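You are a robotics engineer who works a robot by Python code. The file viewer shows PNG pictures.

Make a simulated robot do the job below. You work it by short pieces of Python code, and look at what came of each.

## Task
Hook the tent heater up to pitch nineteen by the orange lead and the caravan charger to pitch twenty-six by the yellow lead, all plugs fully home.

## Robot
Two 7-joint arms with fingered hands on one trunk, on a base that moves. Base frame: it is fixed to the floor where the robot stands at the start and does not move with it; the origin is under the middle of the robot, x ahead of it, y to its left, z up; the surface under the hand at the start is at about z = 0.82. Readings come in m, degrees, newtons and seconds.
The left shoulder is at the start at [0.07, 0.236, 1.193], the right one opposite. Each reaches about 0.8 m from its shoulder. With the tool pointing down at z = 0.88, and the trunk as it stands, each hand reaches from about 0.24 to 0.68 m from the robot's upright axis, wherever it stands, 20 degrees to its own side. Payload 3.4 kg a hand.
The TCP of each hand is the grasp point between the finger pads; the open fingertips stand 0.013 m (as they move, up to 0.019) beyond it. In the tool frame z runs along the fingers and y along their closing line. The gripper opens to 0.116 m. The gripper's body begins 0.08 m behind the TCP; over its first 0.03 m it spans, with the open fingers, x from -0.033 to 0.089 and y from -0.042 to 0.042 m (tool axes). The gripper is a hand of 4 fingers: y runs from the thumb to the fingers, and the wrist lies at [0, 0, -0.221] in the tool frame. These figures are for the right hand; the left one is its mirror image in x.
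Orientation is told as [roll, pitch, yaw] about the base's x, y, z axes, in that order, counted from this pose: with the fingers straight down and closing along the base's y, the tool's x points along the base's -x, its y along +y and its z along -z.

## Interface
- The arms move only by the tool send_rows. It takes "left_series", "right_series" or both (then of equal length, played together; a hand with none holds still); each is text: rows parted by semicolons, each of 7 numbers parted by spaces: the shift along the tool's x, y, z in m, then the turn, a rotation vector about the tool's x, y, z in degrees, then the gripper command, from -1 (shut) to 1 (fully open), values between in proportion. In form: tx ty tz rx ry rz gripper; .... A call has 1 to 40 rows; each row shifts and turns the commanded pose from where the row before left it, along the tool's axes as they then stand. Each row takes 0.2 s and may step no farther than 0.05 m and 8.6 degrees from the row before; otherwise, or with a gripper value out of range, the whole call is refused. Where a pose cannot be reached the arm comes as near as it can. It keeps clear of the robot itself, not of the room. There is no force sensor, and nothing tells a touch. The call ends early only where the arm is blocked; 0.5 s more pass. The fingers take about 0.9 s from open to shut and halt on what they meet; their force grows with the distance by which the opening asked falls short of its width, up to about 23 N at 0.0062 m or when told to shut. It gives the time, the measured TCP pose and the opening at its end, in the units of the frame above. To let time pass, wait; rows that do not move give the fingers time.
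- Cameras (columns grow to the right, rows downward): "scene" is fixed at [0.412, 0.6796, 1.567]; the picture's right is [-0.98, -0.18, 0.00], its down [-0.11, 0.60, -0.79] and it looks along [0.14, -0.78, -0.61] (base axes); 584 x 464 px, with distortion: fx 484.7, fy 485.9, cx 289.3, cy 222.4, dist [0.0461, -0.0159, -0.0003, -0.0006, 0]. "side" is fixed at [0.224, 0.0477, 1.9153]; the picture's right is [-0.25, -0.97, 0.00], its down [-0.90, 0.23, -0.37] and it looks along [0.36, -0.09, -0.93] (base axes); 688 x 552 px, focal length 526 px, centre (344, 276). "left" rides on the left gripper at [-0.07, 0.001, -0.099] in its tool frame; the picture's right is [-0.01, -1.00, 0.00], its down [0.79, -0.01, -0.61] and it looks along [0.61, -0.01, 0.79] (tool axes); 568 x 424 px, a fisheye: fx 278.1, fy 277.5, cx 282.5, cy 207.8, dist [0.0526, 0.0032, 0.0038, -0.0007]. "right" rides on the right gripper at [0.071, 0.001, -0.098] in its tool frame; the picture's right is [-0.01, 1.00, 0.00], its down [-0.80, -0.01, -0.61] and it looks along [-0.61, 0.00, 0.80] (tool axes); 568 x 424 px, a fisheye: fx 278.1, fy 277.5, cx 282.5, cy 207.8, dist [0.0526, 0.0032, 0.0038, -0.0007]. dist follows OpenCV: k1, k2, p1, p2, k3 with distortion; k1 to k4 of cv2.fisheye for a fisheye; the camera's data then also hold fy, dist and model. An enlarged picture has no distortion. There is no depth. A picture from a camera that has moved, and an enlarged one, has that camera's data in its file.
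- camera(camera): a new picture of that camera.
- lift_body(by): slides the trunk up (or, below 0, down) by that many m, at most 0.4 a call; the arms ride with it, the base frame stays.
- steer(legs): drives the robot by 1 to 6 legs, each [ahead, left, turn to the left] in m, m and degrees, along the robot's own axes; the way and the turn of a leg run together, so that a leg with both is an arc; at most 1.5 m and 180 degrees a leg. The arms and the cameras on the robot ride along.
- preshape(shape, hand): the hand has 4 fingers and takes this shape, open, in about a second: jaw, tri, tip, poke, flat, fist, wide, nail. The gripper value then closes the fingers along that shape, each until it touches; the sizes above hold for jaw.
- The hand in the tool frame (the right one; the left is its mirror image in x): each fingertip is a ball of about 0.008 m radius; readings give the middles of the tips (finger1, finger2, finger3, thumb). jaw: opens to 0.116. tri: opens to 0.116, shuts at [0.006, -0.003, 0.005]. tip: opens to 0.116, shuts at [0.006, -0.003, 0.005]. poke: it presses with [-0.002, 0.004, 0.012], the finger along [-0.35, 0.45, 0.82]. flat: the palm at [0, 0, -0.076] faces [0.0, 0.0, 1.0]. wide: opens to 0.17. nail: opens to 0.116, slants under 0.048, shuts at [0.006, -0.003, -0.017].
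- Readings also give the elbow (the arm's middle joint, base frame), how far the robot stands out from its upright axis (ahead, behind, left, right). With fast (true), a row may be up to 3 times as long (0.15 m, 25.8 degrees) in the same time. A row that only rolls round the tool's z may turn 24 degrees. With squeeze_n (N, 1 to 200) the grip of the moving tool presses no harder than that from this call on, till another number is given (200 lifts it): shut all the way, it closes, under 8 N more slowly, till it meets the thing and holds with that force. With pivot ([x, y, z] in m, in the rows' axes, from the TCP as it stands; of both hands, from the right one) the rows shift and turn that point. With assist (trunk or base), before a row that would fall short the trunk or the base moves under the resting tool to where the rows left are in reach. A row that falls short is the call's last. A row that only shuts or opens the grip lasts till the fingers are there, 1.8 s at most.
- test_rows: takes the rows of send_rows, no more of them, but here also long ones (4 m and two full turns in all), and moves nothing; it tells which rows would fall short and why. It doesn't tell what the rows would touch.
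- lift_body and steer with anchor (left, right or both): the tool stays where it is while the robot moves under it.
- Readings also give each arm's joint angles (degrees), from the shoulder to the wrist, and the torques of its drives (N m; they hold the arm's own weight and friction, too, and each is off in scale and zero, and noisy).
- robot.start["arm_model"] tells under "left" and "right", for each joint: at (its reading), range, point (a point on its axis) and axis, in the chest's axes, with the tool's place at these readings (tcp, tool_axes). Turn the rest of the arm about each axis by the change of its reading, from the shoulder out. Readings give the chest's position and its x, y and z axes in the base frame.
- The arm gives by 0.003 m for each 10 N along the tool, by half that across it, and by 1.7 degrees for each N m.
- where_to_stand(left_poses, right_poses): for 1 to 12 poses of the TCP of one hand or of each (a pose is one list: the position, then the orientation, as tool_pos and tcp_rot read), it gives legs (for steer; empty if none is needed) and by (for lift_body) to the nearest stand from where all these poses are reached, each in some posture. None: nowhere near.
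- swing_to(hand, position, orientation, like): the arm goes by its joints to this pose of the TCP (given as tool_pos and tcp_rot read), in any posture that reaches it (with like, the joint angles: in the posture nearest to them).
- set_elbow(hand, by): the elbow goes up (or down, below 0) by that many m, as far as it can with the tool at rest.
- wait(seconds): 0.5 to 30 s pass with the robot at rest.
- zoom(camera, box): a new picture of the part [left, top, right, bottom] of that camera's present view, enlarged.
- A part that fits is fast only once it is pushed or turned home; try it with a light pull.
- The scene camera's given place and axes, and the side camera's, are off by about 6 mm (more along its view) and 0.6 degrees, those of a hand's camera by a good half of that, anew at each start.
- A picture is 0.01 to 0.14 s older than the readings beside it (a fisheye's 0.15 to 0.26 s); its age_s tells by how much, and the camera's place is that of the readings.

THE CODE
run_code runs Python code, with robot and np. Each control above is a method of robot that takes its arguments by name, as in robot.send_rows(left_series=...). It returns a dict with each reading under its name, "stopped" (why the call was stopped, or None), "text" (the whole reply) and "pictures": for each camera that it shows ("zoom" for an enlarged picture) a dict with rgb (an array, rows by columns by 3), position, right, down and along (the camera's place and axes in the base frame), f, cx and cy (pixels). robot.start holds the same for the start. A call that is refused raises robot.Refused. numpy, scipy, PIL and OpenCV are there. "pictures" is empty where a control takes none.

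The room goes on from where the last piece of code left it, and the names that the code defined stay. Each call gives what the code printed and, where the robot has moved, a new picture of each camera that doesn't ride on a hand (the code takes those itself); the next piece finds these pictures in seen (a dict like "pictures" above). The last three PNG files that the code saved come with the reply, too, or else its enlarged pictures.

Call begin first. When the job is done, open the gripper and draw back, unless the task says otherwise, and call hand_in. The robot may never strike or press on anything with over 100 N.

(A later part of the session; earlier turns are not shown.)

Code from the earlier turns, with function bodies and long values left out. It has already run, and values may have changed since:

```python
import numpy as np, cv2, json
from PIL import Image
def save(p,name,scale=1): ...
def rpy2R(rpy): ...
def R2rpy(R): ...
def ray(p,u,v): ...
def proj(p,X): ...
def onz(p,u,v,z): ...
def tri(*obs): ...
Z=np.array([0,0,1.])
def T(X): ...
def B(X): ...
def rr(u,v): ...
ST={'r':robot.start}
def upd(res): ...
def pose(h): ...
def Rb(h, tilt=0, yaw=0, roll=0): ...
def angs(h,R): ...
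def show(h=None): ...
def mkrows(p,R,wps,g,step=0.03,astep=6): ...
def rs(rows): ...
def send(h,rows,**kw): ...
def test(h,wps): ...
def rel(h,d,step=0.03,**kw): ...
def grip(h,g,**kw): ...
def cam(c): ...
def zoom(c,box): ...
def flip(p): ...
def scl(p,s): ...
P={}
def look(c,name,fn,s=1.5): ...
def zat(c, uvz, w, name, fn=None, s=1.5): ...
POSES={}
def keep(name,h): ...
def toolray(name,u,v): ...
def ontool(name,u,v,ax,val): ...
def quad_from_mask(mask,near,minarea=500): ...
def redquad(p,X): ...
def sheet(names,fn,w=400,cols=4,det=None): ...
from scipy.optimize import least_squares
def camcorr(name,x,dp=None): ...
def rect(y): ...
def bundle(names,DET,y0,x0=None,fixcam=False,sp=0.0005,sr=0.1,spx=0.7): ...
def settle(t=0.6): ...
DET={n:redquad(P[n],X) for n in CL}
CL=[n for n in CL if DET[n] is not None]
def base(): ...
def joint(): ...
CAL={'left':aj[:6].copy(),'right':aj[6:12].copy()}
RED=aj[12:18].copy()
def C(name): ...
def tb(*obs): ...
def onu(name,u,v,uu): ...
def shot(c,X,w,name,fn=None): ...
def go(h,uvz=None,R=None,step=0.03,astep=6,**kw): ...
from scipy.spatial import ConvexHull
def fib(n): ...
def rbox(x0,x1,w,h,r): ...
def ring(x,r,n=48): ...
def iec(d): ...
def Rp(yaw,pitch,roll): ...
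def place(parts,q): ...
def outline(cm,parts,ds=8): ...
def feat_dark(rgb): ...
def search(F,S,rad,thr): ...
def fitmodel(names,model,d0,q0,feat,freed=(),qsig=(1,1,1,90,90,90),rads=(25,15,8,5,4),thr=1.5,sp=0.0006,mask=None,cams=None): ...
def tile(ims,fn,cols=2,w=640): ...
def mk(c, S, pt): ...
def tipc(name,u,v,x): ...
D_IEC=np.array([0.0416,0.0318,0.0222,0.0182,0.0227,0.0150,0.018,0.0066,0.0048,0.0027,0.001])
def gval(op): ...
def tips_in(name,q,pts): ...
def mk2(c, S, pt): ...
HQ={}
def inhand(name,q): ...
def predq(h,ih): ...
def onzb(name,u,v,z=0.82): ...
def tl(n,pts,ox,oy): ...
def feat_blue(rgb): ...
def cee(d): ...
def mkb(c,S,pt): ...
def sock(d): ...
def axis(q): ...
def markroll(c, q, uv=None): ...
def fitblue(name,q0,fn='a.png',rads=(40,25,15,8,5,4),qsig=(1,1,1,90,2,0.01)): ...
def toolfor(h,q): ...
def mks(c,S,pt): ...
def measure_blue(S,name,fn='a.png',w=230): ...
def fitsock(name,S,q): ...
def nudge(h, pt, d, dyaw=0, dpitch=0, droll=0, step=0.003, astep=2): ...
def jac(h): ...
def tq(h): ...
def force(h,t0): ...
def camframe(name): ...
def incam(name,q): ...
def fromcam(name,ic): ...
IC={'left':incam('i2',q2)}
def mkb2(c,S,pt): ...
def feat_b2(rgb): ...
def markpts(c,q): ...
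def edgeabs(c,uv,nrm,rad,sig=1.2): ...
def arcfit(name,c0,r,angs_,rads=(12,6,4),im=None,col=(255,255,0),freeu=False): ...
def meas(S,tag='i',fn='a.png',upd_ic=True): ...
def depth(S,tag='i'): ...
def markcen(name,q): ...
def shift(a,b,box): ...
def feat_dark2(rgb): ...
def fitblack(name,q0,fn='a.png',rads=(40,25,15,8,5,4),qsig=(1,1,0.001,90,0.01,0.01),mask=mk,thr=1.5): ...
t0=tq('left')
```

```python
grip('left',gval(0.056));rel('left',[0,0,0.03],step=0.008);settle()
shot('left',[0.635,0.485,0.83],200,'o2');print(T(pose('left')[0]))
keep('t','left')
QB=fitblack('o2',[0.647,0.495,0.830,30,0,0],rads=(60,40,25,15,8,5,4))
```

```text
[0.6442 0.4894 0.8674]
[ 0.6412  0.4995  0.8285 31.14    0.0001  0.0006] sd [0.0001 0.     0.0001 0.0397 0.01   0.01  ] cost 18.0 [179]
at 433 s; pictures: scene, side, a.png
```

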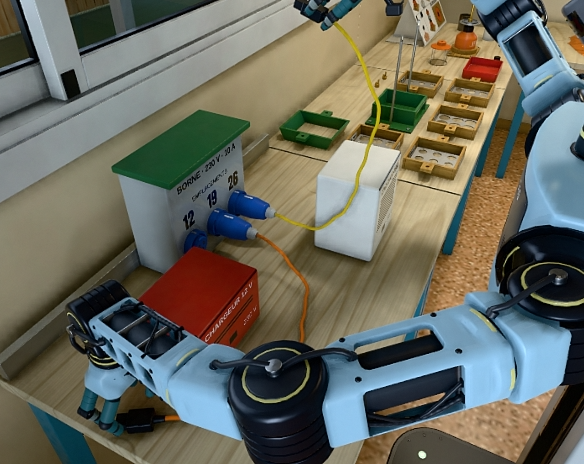

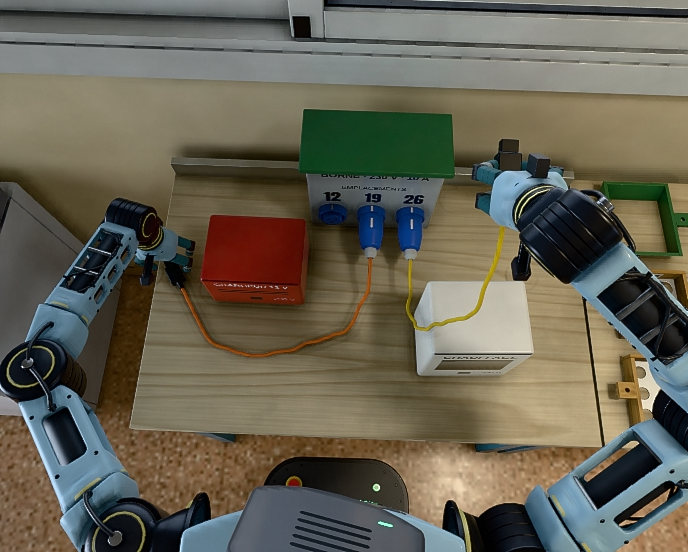

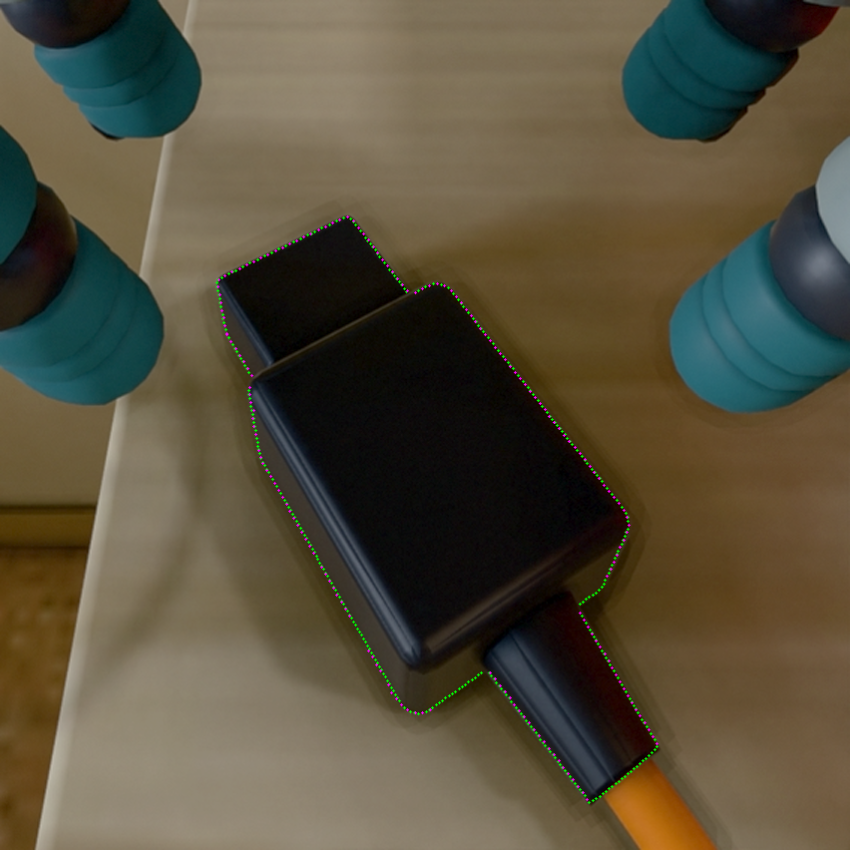

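```python
g=QB[:3]+[-0.001,0,0]-0.0358*axis(QB);print(g)
grip('left',gval(0.046))
go('left',[g[0],g[1],0.872],Rb('left',11.5,31),step=0.01,astep=4);settle();t0=tq('left')
go('left',[g[0],g[1],0.850],Rb('left',11.5,31),step=0.005);settle();show('left');print(force('left',t0).round(1))
shot('left',QB[:3]-0.022*axis(QB),220,'o3')
QB=fitblack('o3',QB,rads=(25,15,8,5,4))
print('conn in tool',inhand('o3',QB)[0],'right hand ref',HQ['right'][0])
look('left','t','b.png')
```

```text
[0.6096 0.481  0.8285]
left uvz [0.6098 0.4795 0.8505] tilt,yaw,roll [11.6 30.9  0. ] open 0.047 q [78.7, 55.1, -96.2, 82.2, 74.7, -68.1, -27.3] elbow [0.299 0.568 1.153]
[-0.1 -0.   0.4]
[ 0.6409  0.5009  0.8281 31.0333 -0.0001  0.0003] sd [0.0001 0.0001 0.0001 0.0559 0.01   0.01  ] cost 9.1 [134]
conn in tool [ 0.0325 -0.0024  0.0295] right hand ref [-0.0339 -0.0014  0.0148]
at 439 s; pictures: scene, side, a.png, b.png
```

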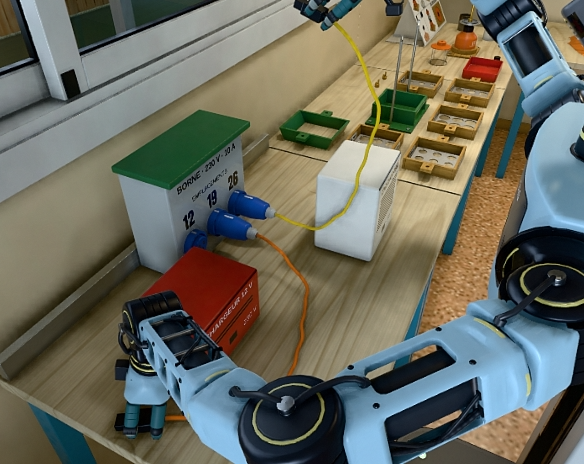

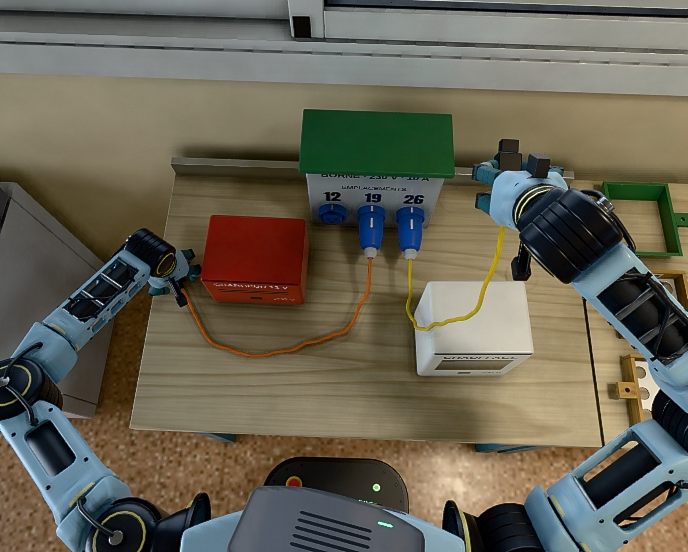

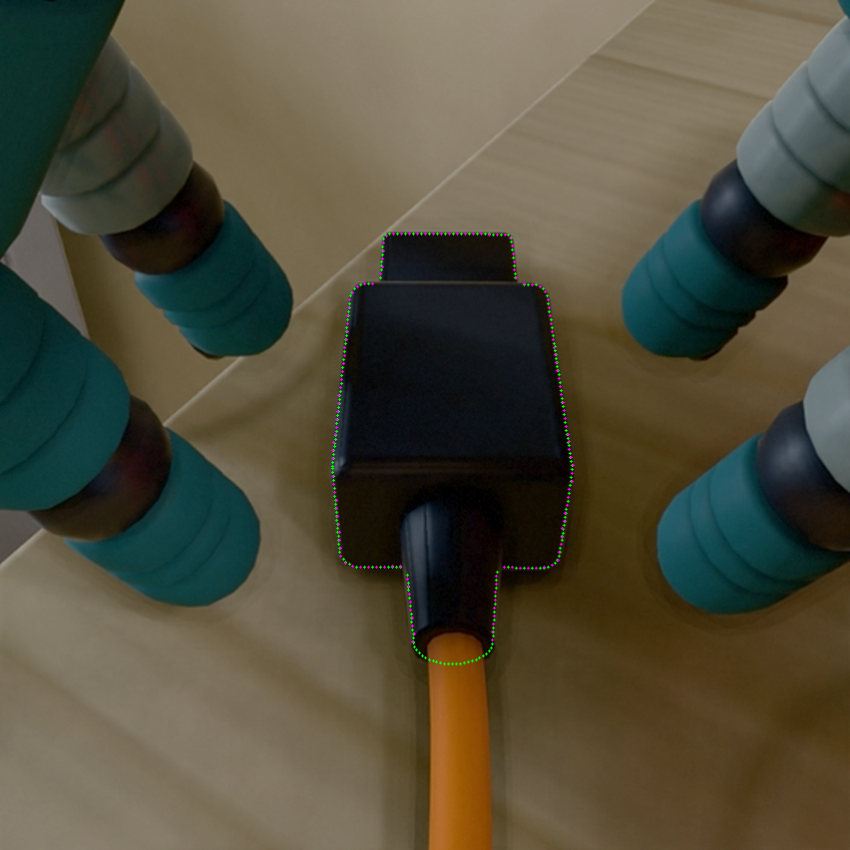

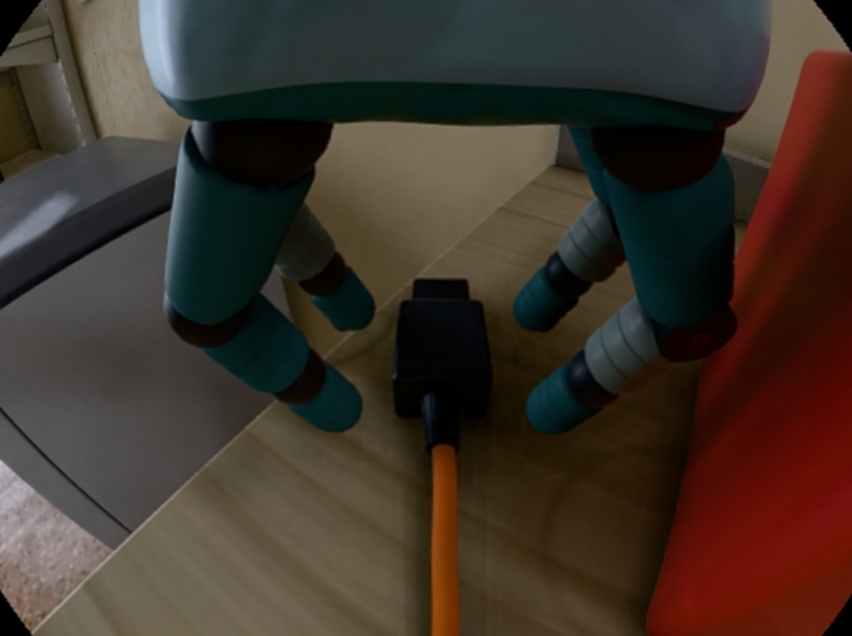

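```python
h,p,R=POSES['o3'];tt=[]
for uv,x in zip([(240,300),(677,302),(194,540),(726,545)],[.019,.019,-.019,-.019]):
    t=tipc('o3',*uv,x);tt.append(Rp(*QB[3:]).T@(T(p+R@t)-QB[:3]));print(t,tt[-1])
m=np.mean(tt,0);dl=np.array([-0.0340,0,0.0013])-m;print('move',dl)
rel('left',Rp(*QB[3:])@dl,step=0.004);settle();show('left');print(force('left',t0).round(1))
grip('left',gval(0.035));grip('left',-1,squeeze_n=8);settle();print(ST['r']['left_fingertips'])
grip('left',-1,squeeze_n=200);settle();print(ST['r']['left_fingertips'])
rel('left',[-0.005,0.003,0.035],step=0.008);settle();show('left')
tp=T(pose('left')[0]);shot('left',tp+0.013*axis(QB)+[0,0,-0.008],220,'o4')
QB2=fitblack('o4',QB+[-0.005,0.003,0.035,0,0,0],rads=(30,15,8,5,4),qsig=(1,1,1,90,3,3),mask=lambda c,S,pt:mk2(c,S,pt))
```

```text
[ 0.019  -0.0324  0.0061] [-0.0178  0.03    0.0202]
[0.019  0.0291 0.0058] [-0.018  -0.0315  0.0205]
[-0.019  -0.0327  0.0044] [-0.0554  0.0304  0.0143]
[-0.019   0.0288  0.0042] [-0.0556 -0.0311  0.0145]
move [ 0.0027  0.0005 -0.0161]
left uvz [0.6119 0.4814 0.8376] tilt,yaw,roll [11.3 30.9  0.1] open 0.0465 q [77.1, 53.7, -96.1, 79.5, 74.8, -66.7, -28.5] elbow [0.306 0.564 1.147]
[  0.5  -1.8 -10.5]
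[[-0.0187, 0.0097, 0.0036], [0.0199, 0.0217, 0.0036], [0.0189, -0.0224, 0.0051], [-0.0177, -0.013, 0.004]]
[[-0.0194, 0.009, 0.0042], [0.0182, 0.0215, 0.0042], [0.0193, -0.0199, 0.004], [-0.0179, -0.0108, 0.0032]]
left uvz [0.6065 0.4857 0.8684] tilt,yaw,roll [11.3 31.1 -0.1] open 0.0174 q [79.7, 57.2, -94.5, 84.4, 75.3, -70.5, -28.1] elbow [0.292 0.575 1.16 ]
[ 0.6362  0.504   0.8601 29.2675 -2.3727 -0.3894] sd [0.0002 0.0001 0.0001 0.0863 0.2122 0.3177] cost 2.6 [60]
at 447 s; pictures: scene, side, a.png
```

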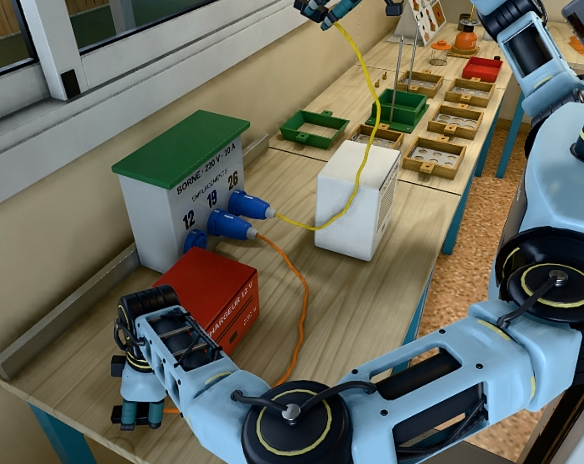

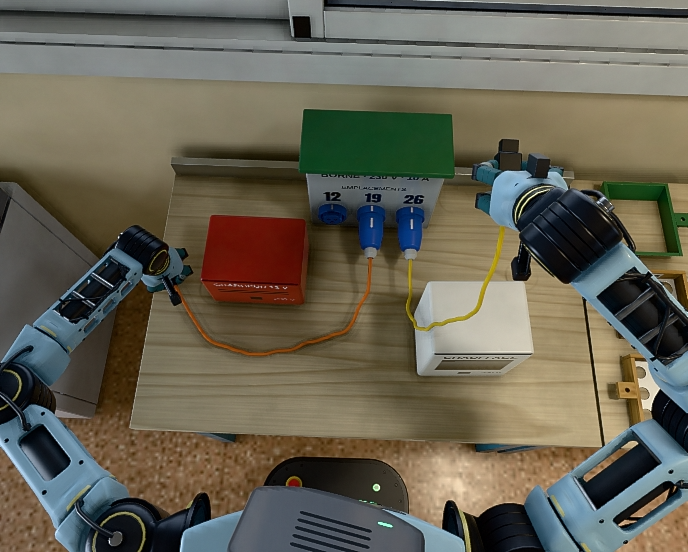

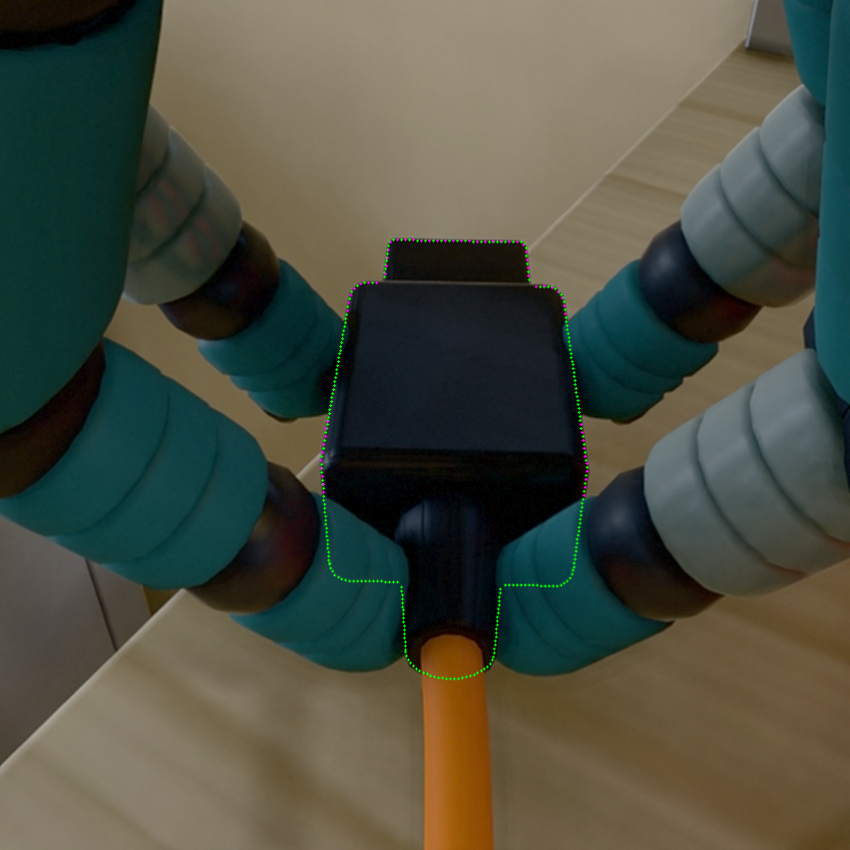

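```python
HQ['left']=inhand('o4',QB2);IC['left']=incam('o4',QB2)
print(test('left',[([0.52,0.46,0.95],Rb('left',12,20)),([0.46,0.36,1.05],Rb('left',12,5)),([0.45,0.26,1.11],Rb('left',12,0))]))
go('left',[0.52,0.46,0.95],Rb('left',12,20),step=0.012,astep=3)
go('left',[0.46,0.36,1.05],Rb('left',12,5),step=0.012,astep=3)
go('left',[0.45,0.27,1.11],Rb('left',12,0),step=0.012,astep=3)
go('right',[0.58,-0.135,1.325],Rb('right',50),step=0.012,astep=3);settle();show()
```

```text
every row is in reach
left fingertips at the last pose, as now bent (base frame): [[0.484, 0.122, 1.101], [0.517, 0.101, 1.109], [0.528, 0.141, 1.109], [0.491, 0.142, 1.103]]
left uvz [0.4477 0.2712 1.1101] tilt,yaw,roll [11.8  0.3 -0.1] open 0.0163 q [106.6, 50.2, -79.5, 124.5, 100.6, -99.8, -14.3] elbow [0.31  0.551 1.25 ]
right uvz [ 0.578  -0.1348  1.3227] tilt,yaw,roll [49.9 -0.2 -0.1] open 0.0113 q [125.6, 58.8, -79.3, 105.5, 82.3, -90.6, -44.1] elbow [ 0.254 -0.331  1.291]
at 458 s; pictures: scene, side
```

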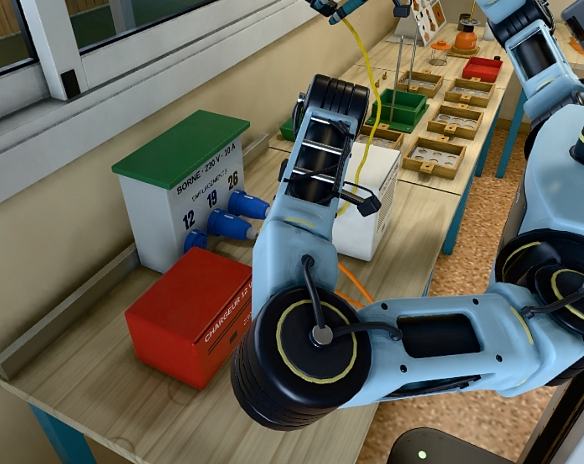

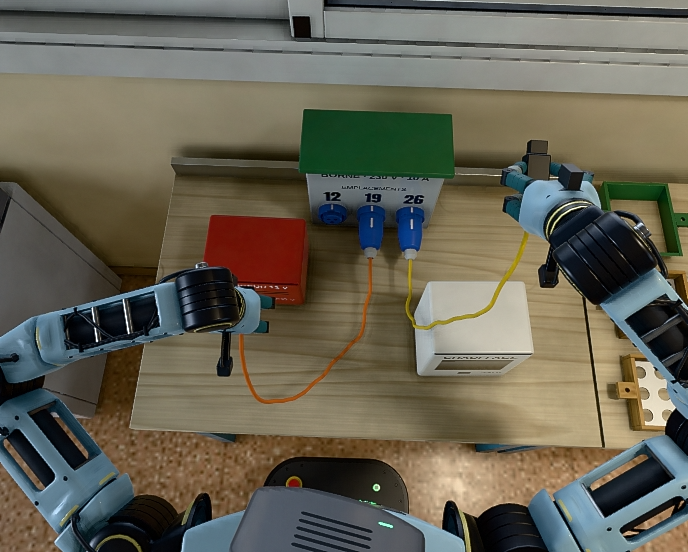

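```python
print(ST['r']['right_fingertips'])
look('right','t','a.png')
res=upd(robot.steer(legs=[[-0.02,-0.15,0]],anchor='right'));settle();print(base());show()
```

```text
[[0.0189, 0.0043, 0.0026], [-0.0184, 0.0189, 0.0028], [-0.0188, -0.0219, 0.0026], [0.0196, -0.0047, 0.0031]]
(array([ 0.0364, -0.0259]), 0.09999999999999964)
left uvz [0.4284 0.123  1.1113] tilt,yaw,roll [11.8  0.3 -0.1] open 0.0164 q [106.5, 50.3, -79.5, 124.6, 100.5, -99.8, -14.3] elbow [0.289 0.403 1.253]
right uvz [ 0.5796 -0.1301  1.3229] tilt,yaw,roll [49.9  0.1 -0.2] open 0.0138 q [126.6, 33.2, -82.8, 96.2, 78.7, -91.2, -27.9] elbow [ 0.298 -0.385  1.34 ]
at 463 s; pictures: scene, side, a.png
```

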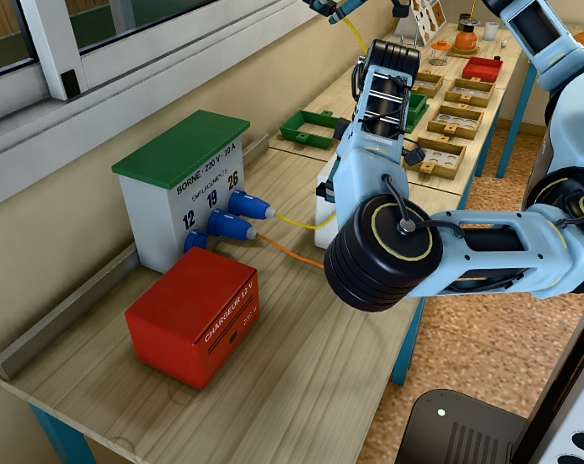

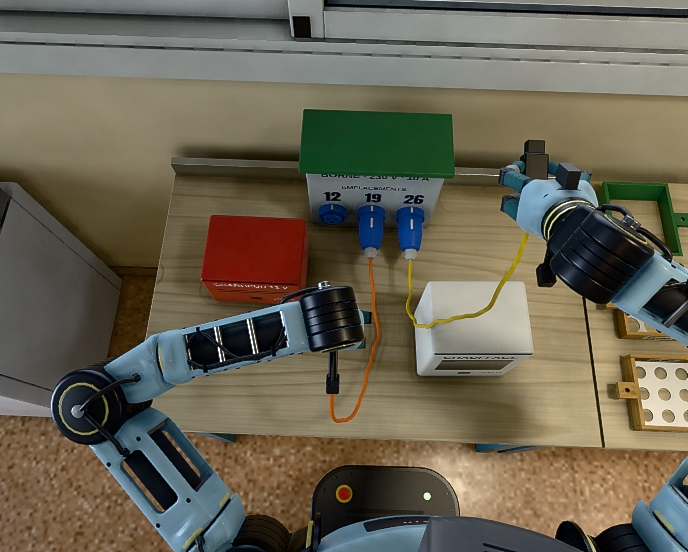

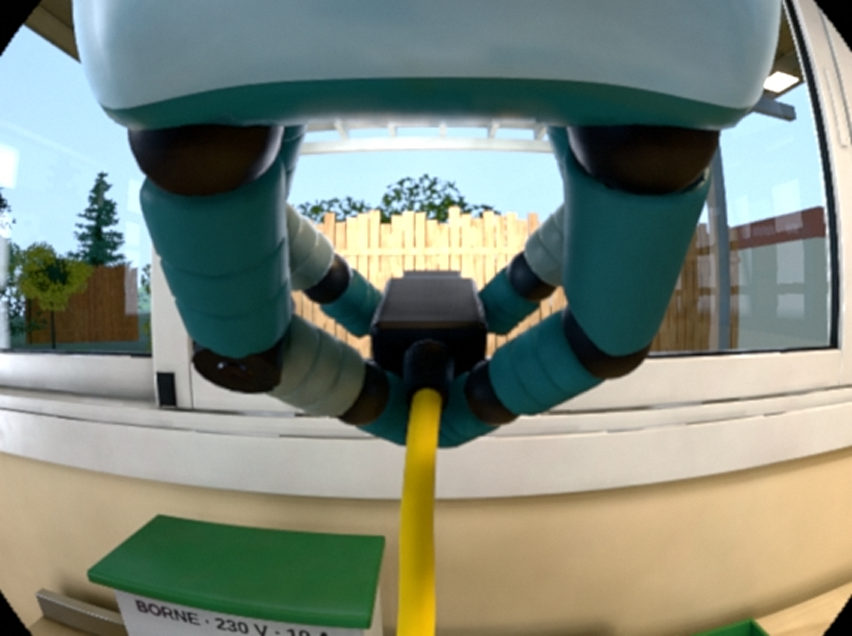

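```python
res=upd(robot.steer(legs=[[-0.07,-0.14,0]],anchor='right'));settle();print(base());show()
print(test('left',[([0.335,-0.08,1.03],Rb('left',13,0)),([0.33,-0.125,0.90],Rb('left',13,0)),([0.385,-0.125,0.868],Rb('left',13,0))]))
look('left','t','a.png')
```

```text
(array([-0.0351, -0.1696]), 0.20000000000000107)
left uvz [ 0.3597 -0.019   1.1111] tilt,yaw,roll [11.8  0.6 -0.2] open 0.0163 q [106.6, 50.3, -79.5, 124.6, 100.5, -99.8, -14.3] elbow [0.219 0.262 1.255]
right uvz [ 0.5798 -0.1287  1.3243] tilt,yaw,roll [49.8  0.1 -0.3] open 0.0138 q [124.3, -0.6, -85.7, 56.4, 74.2, -85.1, -32.9] elbow [ 0.258 -0.372  1.346]
every row is in reach
left fingertips at the last pose, as now bent (base frame): [[0.316, -0.229, 0.859], [0.348, -0.251, 0.869], [0.359, -0.21, 0.868], [0.322, -0.209, 0.859]]
at 468 s; pictures: scene, side, a.png
```

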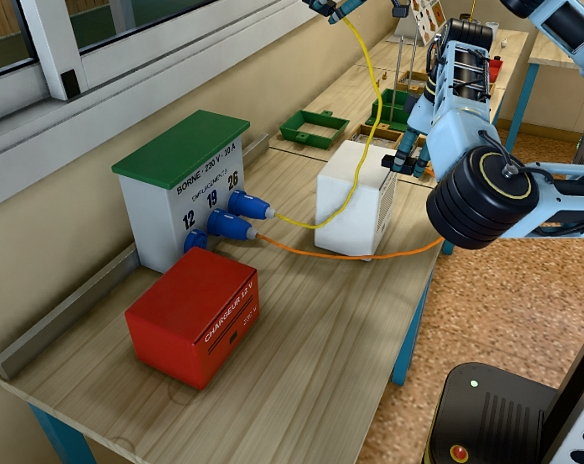

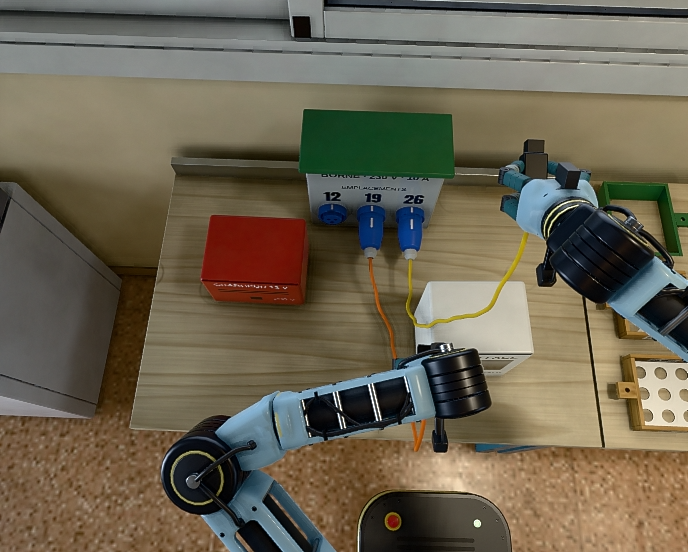

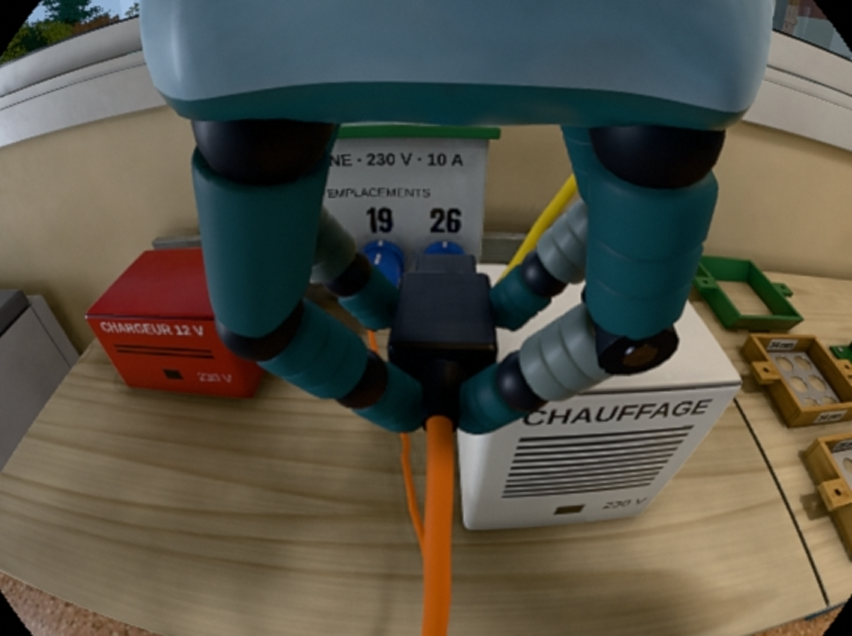

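```python
keep('t','left');print('heater front bottom',onzb('t',466,528,0.822),onzb('t',635,517,0.822))
go('left',[0.335,-0.08,1.05],Rb('left',13,0),step=0.012)
go('left',[0.33,-0.125,0.93],Rb('left',13,0),step=0.012)
go('left',[0.33,-0.125,0.86],Rb('left',13,0),step=0.01);settle();show('left')
look('left','t','a.png')
shot('left',[0.42,-0.127,0.86],130,'h1','b.png')
```

```text
heater front bottom [ 0.4182 -0.0471  0.822 ] [ 0.4194 -0.2143  0.822 ]
left uvz [ 0.3284 -0.1241  0.862 ] tilt,yaw,roll [13.  -0.3 -0.2] open 0.0164 q [84.5, 27.3, -107.1, 122.8, 61.5, -78.3, 10.4] elbow [0.291 0.17  1.158]
at 475 s; pictures: scene, side, a.png, b.png
```

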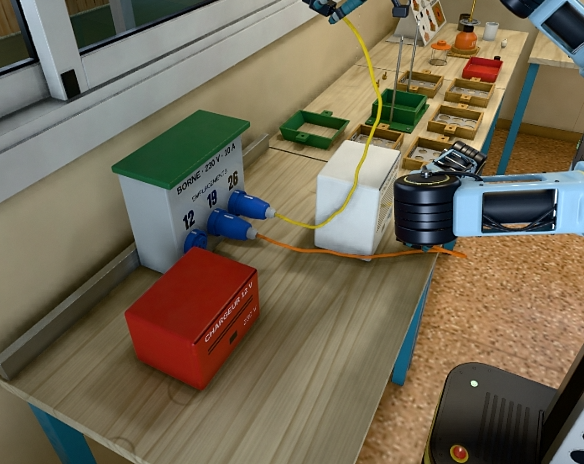

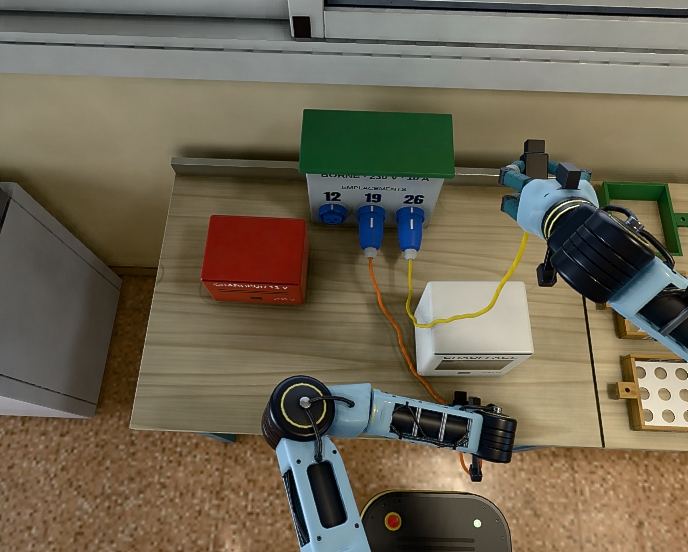

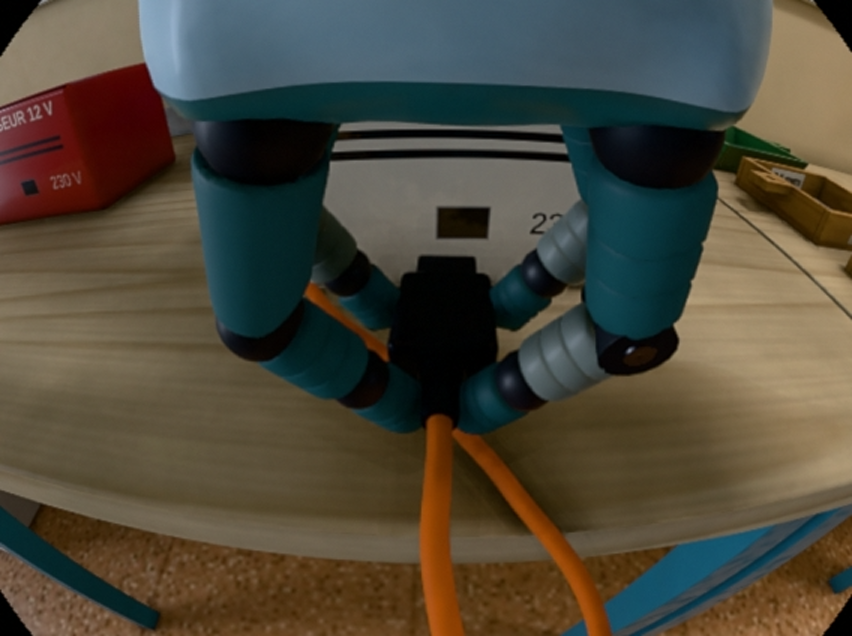

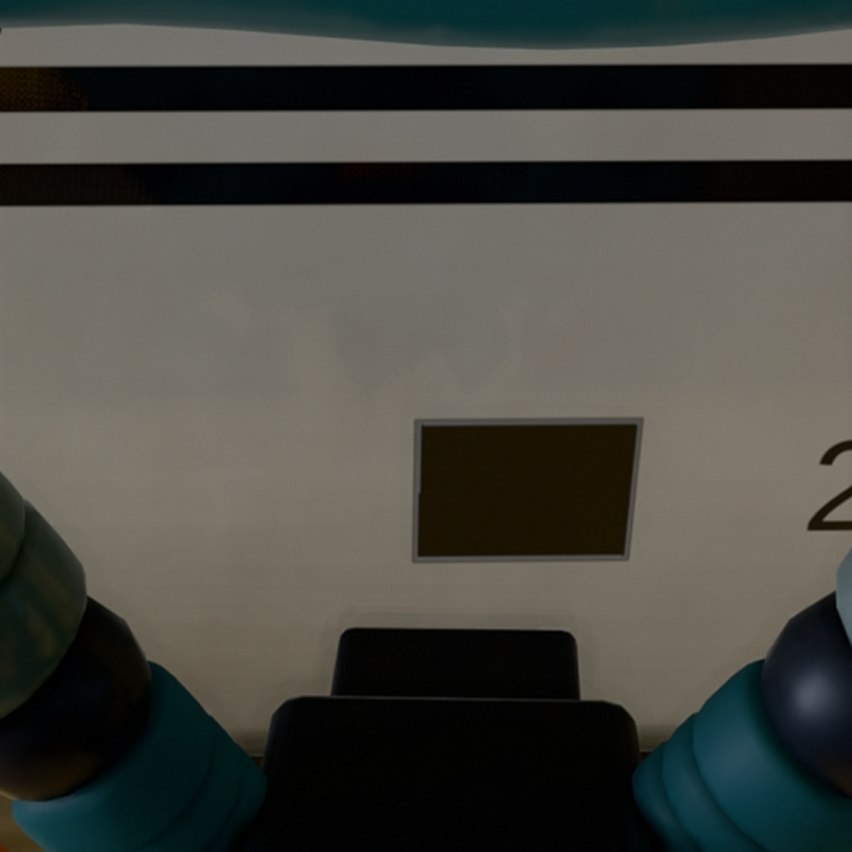

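```python
def darkquad(p,X):
    im=cv2.GaussianBlur(p['rgb'].astype(np.float32),(0,0),0.8);g=im[...,1]
    c=proj(p,B(X))[0];u,v=int(c[0]),int(c[1]);lo=np.median(g[v-12:v+12,u-12:u+12])
    q=quad_from_mask(g<lo+22,c)
    return q
XH=np.array([0.419,-0.1315,0.860])
DET['h1']=darkquad(P['h1'],XH);print(DET['h1'])
HN=['h1']
for i,(pos,aa) in enumerate([([0.335,-0.155,0.868],(13,0,0)),([0.335,-0.10,0.868],(13,0,0)),([0.345,-0.105,0.90],(13,0,0)),([0.345,-0.131,0.861],(13,0,0))]):
    go('left',pos,Rb('left',*aa),step=0.01);settle();n=f'h{i+2}';shot('left',XH,130,n);DET[n]=darkquad(P[n],XH);HN.append(n)
sheet(HN,'a.png',420,3,DET)
HN=[n for n in HN if DET[n] is not None]
ah=bundle(HN,DET,np.r_[XH,0,0.024,0.016],x0=CAL['left'],fixcam=True,sp=0.0006,sr=0.04)
# the same dark opening on the charger, for its size
D2={n:darkquad(P[n],RED[:3]) for n in CL};ar=bundle([n for n in CL if D2[n] is not None],D2,RED,x0=CAL['left'],fixcam=True,sp=0.0006,sr=0.04)
```

```text
[[422.2608 425.9503]
 [636.5739 424.0717]
 [623.1502 554.0449]
 [416.8393 555.813 ]]
cost 17.298657225166796 dof 18
cam mm [-1.4664 -4.9053 -2.929 ] +- [0.01 0.01 0.01] deg [ 0.2097  0.5076 -0.0936] +- [0.001 0.001 0.001]
rect [ 0.4251 -0.1341  0.8551] +- [4.2255 0.3557 2.1326] yaw 1.7217274645222445 0.23614364212872038 w,h [0.0254 0.0168]
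pose mm
 [[ 0.1806  0.1087 -0.0614]
 [ 0.0256  0.0358  0.6905]
 [-0.2061 -0.1445 -0.629 ]] 
 deg rms [0.0043 0.0038 0.0027]
cost 24.634264352331424 dof 90
cam mm [-1.4663 -4.9054 -2.9292] +- [0.01 0.01 0.01] deg [ 0.2097  0.5076 -0.0936] +- [0.001 0.001 0.001]
rect [0.5629 0.2994 0.8597] +- [0.5299 0.1801 0.3658] yaw -1.0452832911399155 0.09378881995884414 w,h [0.026  0.0181]
pose mm
 [[ 0.26   -0.4608  1.0989]
 [-0.816   0.4203  0.249 ]
 [ 0.4996  0.4708 -0.2964]
 [ 0.2656 -0.4981  0.5707]
 [ 0.0466 -0.2355 -0.7251]
 [ 0.4368  0.754   0.2056]
 [-0.2164 -0.6597 -0.335 ]
 [-0.5734 -0.7956  0.041 ]
 [ 0.7867  0.9911  0.1838]
 [-0.0261  0.646  -0.3051]
 [-0.9129  0.3458 -0.7329]
 [ 0.2495 -0.9783  0.0454]] 
 deg rms [0.0051 0.0067 0.0055]
at 484 s; pictures: scene, side, a.png
```

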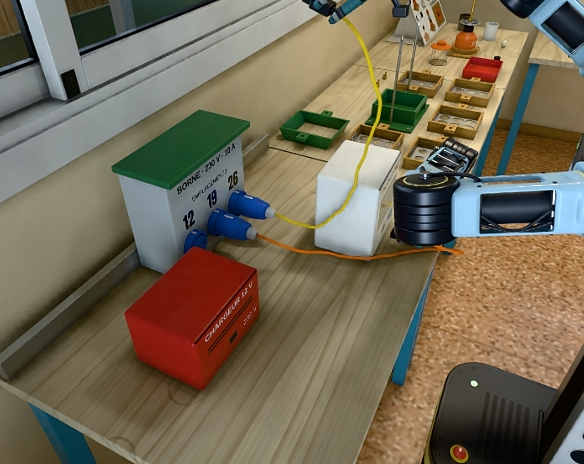

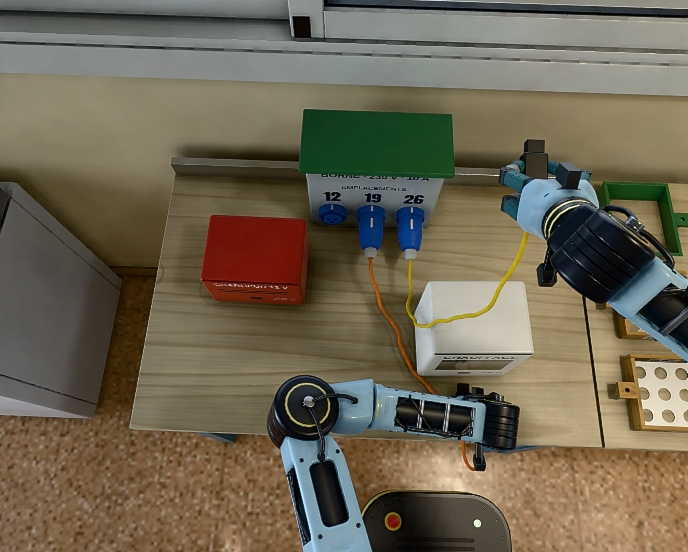

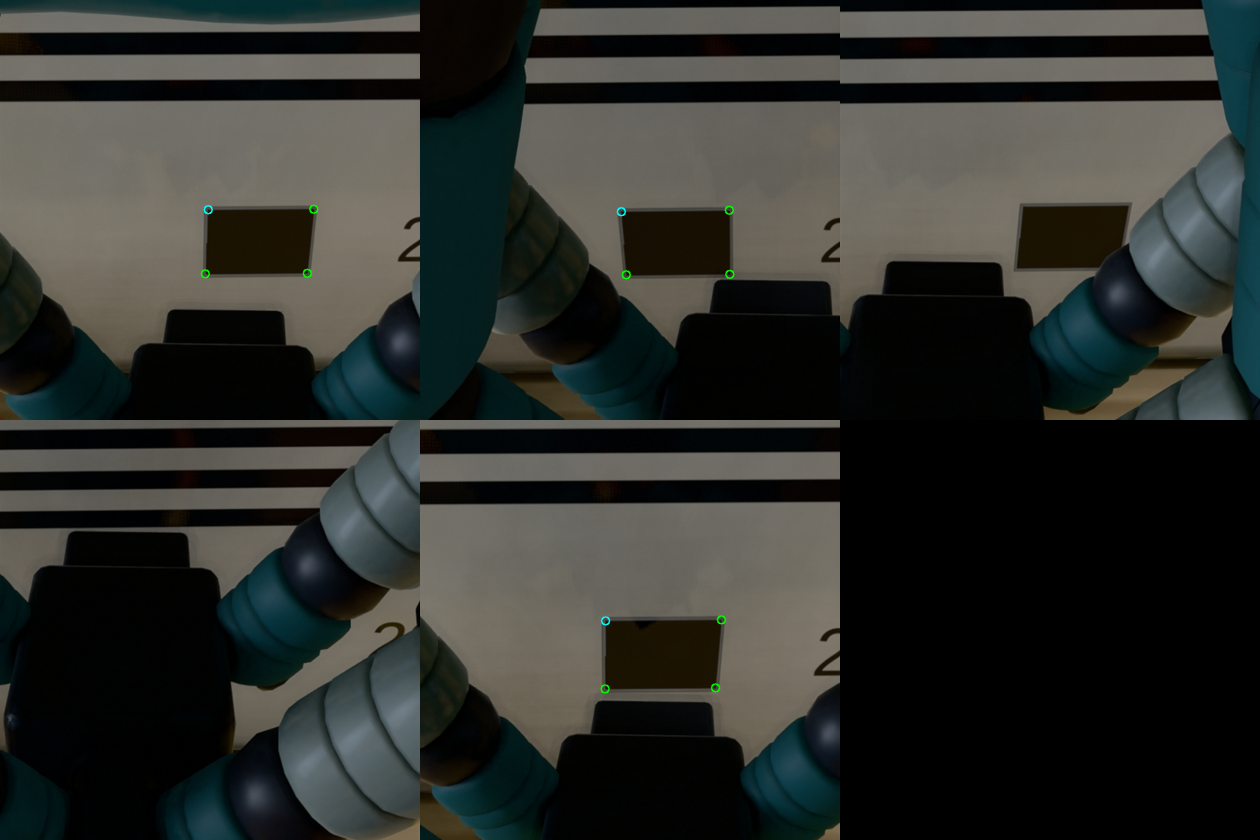

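```python
WI,HI=0.0241,0.0161
def stripeyaw(name,X,zs,half=0.03):
    c=C(name);out=[]
    for z in zs:
        t=np.linspace(-half,half,60);W=np.array([X[0],X[1],z])+t[:,None]*[0,1,0]
        uv=proj(c,B(W));pt,g,ok=edgeabs(c,uv,np.tile([0,1.],(60,1)),14);ok&=(g>0.1)&(uv[:,0]>5)&(uv[:,0]<846)
        D=np.array([T(ray(c,*p)[1]) for p in pt[ok]])
        for it in range(3):
            n=np.linalg.svd(D)[2][-1];e=abs(D@n);D=D[e<max(3*np.median(e),1e-4)]
        d=np.cross(n,Z);d*=np.sign(d[1]);out.append(round(float(np.degrees(np.arctan2(-d[0],d[1]))),2))
    return out
def pnprect(name,quad,X0,yaw):
    c=C(name);f=lambda x:(proj(c,B(rect(np.r_[x,np.radians(yaw),WI,HI])))-quad).ravel()
    s=least_squares(f,X0,x_scale=1e-3);return s.x,np.abs(s.fun).max()
for n in HN: print(n,pnprect(n,DET[n],XH,1.3))
print([onu('h1',430,v,0.417)[2] for v in (65,110,162,204)])
for n in ['h1','h3','h5']: print(n,stripeyaw(n,[0.417,-0.132],[onu('h1',430,v,0.417)[2] for v in (162,204)]))
def mk3(c,S,pt):
    o=pt+S[:,4:6]*6;H,W=c['rgb'].shape[:2]
    col=c['rgb'][np.clip(o[:,1].astype(int),0,H-1),np.clip(o[:,0].astype(int),0,W-1)].astype(int)
    return (S[:,0]<2)&(col[:,0]>col[:,1]-3)&(col.max(1)>38)
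tp=T(pose('left')[0]);shot('left',tp+[0.015,0,-0.008],200,'o5')
q0=fromcam('o5',IC['left']);print('pred',q0)
QB=fitblack('o5',q0,rads=(12,8,5,4),qsig=(1,1,1,5,3,3),mask=mk3);show('left')
```

```text
h1 (array([ 0.4156, -0.1334,  0.8595]), np.float64(1.9039221291037052))
h2 (array([ 0.4164, -0.1349,  0.8588]), np.float64(2.0405053579085575))
h5 (array([ 0.4169, -0.1336,  0.86  ]), np.float64(1.8258035399483106))
[np.float64(0.9040910724640925), np.float64(0.899950895706837), np.float64(0.895002370095273), np.float64(0.8908704418517736)]
h1 [1.42, 1.48]
h3 [1.59, 1.63]
h5 [1.87, 1.93]
pred [ 0.3785 -0.1304  0.8534 -1.6642 -1.1469 -0.372 ]
[ 0.3789 -0.1306  0.8535 -2.6891 -2.3301 -1.0872] sd [0.0002 0.     0.0001 0.0683 0.1797 0.2664] cost 2.6 [68]
left uvz [ 0.3429 -0.1293  0.8606] tilt,yaw,roll [12.5 -0.   0. ] open 0.0164 q [83.1, 26.0, -105.2, 118.4, 62.7, -78.5, 7.3] elbow [0.29  0.167 1.15 ]
at 484 s; pictures: a.png
```

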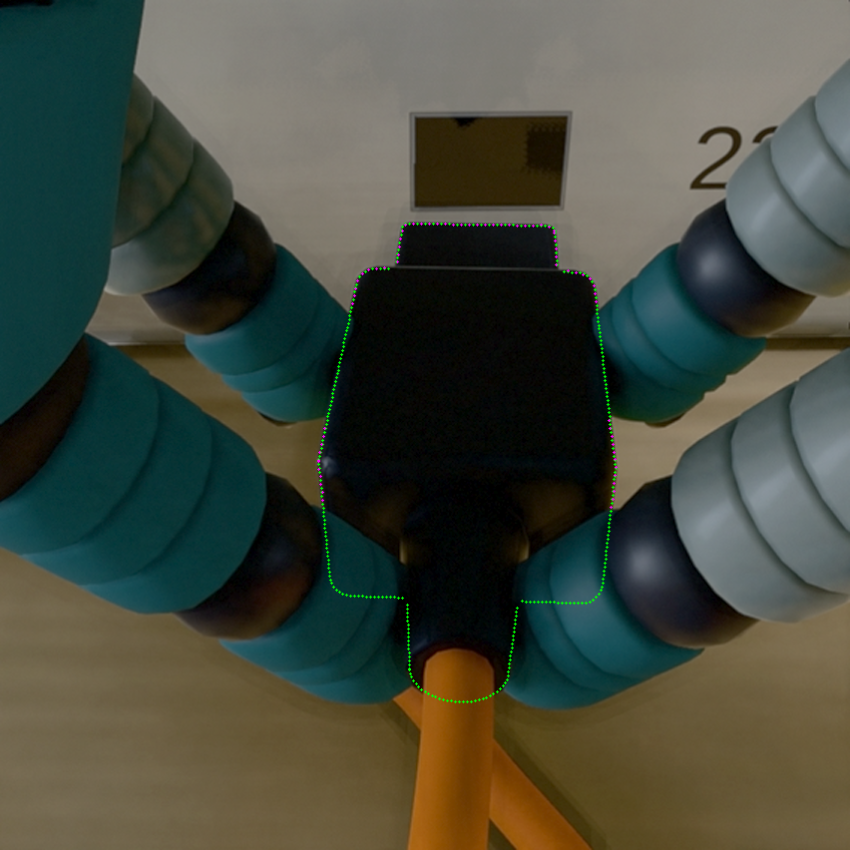

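```python
XH=np.array([0.4163,-0.1337,0.8595]);YAW=1.65;RS=Rp(YAW,0,0)
def fitinlet(name,X,q,im=None,sig_u=0.0008):
    c=C(name);parts=place(iec(D_IEC),q);polys=[]
    for p in parts:
        u=proj(c,p);polys.append(u[ConvexHull(u).vertices].astype(np.float32))
    t=np.linspace(-.42,.42,22);o=np.ones(22)*.5
    L=np.vstack([np.c_[0*t,t*WI,o*HI],np.c_[0*t,o*WI,t*HI],np.c_[0*t,-o*WI,t*HI],np.c_[0*t,t*WI,-o*HI]])
    N=np.vstack([np.tile(v,(22,1)) for v in ([0,0,1],[0,1,0],[0,-1,0],[0,0,-1])]).astype(float)
    Fg=cv2.GaussianBlur(c['rgb'].astype(np.float32),(0,0),1.0)[...,2];x=np.zeros(3)
    for rad in (30,14,7,5):
        W=X+(L+x)@RS.T;uv=proj(c,B(W));tt=proj(c,B(W+1e-4*np.cross(N,[1,0,0])@RS.T))-uv;n=np.c_[tt[:,1],-tt[:,0]];n/=np.linalg.norm(n,axis=1)[:,None]
        n*=np.sign(((proj(c,B(W+1e-4*N@RS.T))-uv)*n).sum(1))[:,None]
        S=np.c_[np.zeros((len(uv),4)),n,uv];pt,ok=search(Fg,S,rad,4)
        ok&=np.array([all(cv2.pointPolygonTest(pl,(float(a),float(b)),True)<-5 for pl in polys) for a,b in uv])
        f=lambda y:np.r_[((proj(c,B(X+(L+y)@RS.T))-pt)*n).sum(1)[ok]*0.5,y[0]/sig_u,y[1]/0.004,y[2]/0.004]
        s=least_squares(f,x,loss='cauchy',f_scale=max(rad/8,1),x_scale=1e-3);x=s.x
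    if im is not None:
        for p in proj(c,B(X+(L+x)@RS.T)): cv2.circle(im,(int(round(p[0])),int(round(p[1]))),1,(255,255,0),-1)
        for p in pt[ok]: cv2.circle(im,(int(round(p[0])),int(round(p[1]))),1,(255,0,0),-1)
    return X+RS@x,[int(k.sum()) for k in ok.reshape(4,22)]
def measb(h,X,tag='k',fn='a.png',upd_ic=False,w=150):
    q0=predq(h,HQ[h]);shot(h,q0[:3]+[-0.012,0,0.004],w,tag);q0=fromcam(tag,IC[h])
    F=fitmodel([tag],iec,D_IEC,q0,feat_dark2,qsig=(0.001,0.001,0.001,2,1,0.5),rads=(12,7,4),mask=mk3);q=F['q'];im=F['ims'][0]
    if upd_ic: IC[h]=incam(tag,q)
    s,n=fitinlet(tag,X,q,im)
    tip=q[:3]+D_IEC[3]*axis(q);d=RS.T@(tip-s)
    print('inlet',s,n,'| tip rel mm',(d*1e3).round(2),'ang',(q[3:]-[YAW,0,0]).round(2),'slip mm',((q[:3]-q0[:3])*1e3).round(2),F['n'],'force',force(h,t0).round(1))
    Image.fromarray(im).save(fn);return q,tip,d
IC['left']=incam('o5',QB);HQ['left']=inhand('o5',QB)
p,R=toolfor('left',np.r_[XH+RS@[-0.0182-0.012,0,-0.002],YAW,-0.5,0]);go('left',p,R,step=0.004,astep=1.5);settle();show('left');t0=tq('left')
q,tip,d=measb('left',XH,upd_ic=True)
```

```text
left uvz [ 0.3519 -0.1381  0.8634] tilt,yaw,roll [14.7  4.4  1.2] open 0.0164 q [84.3, 22.3, -105.7, 116.4, 62.5, -80.7, 13.0] elbow [0.296 0.146 1.154]
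inlet [ 0.4158 -0.1353  0.8601] [22, 15, 14, 0] | tip rel mm [-12.2   -0.77  -3.2 ] ang [-0.18 -0.5   0.16] slip mm [-0.3  -0.01  0.25] [69] force [0. 0. 0.]
at 486 s; pictures: scene, side, a.png
```

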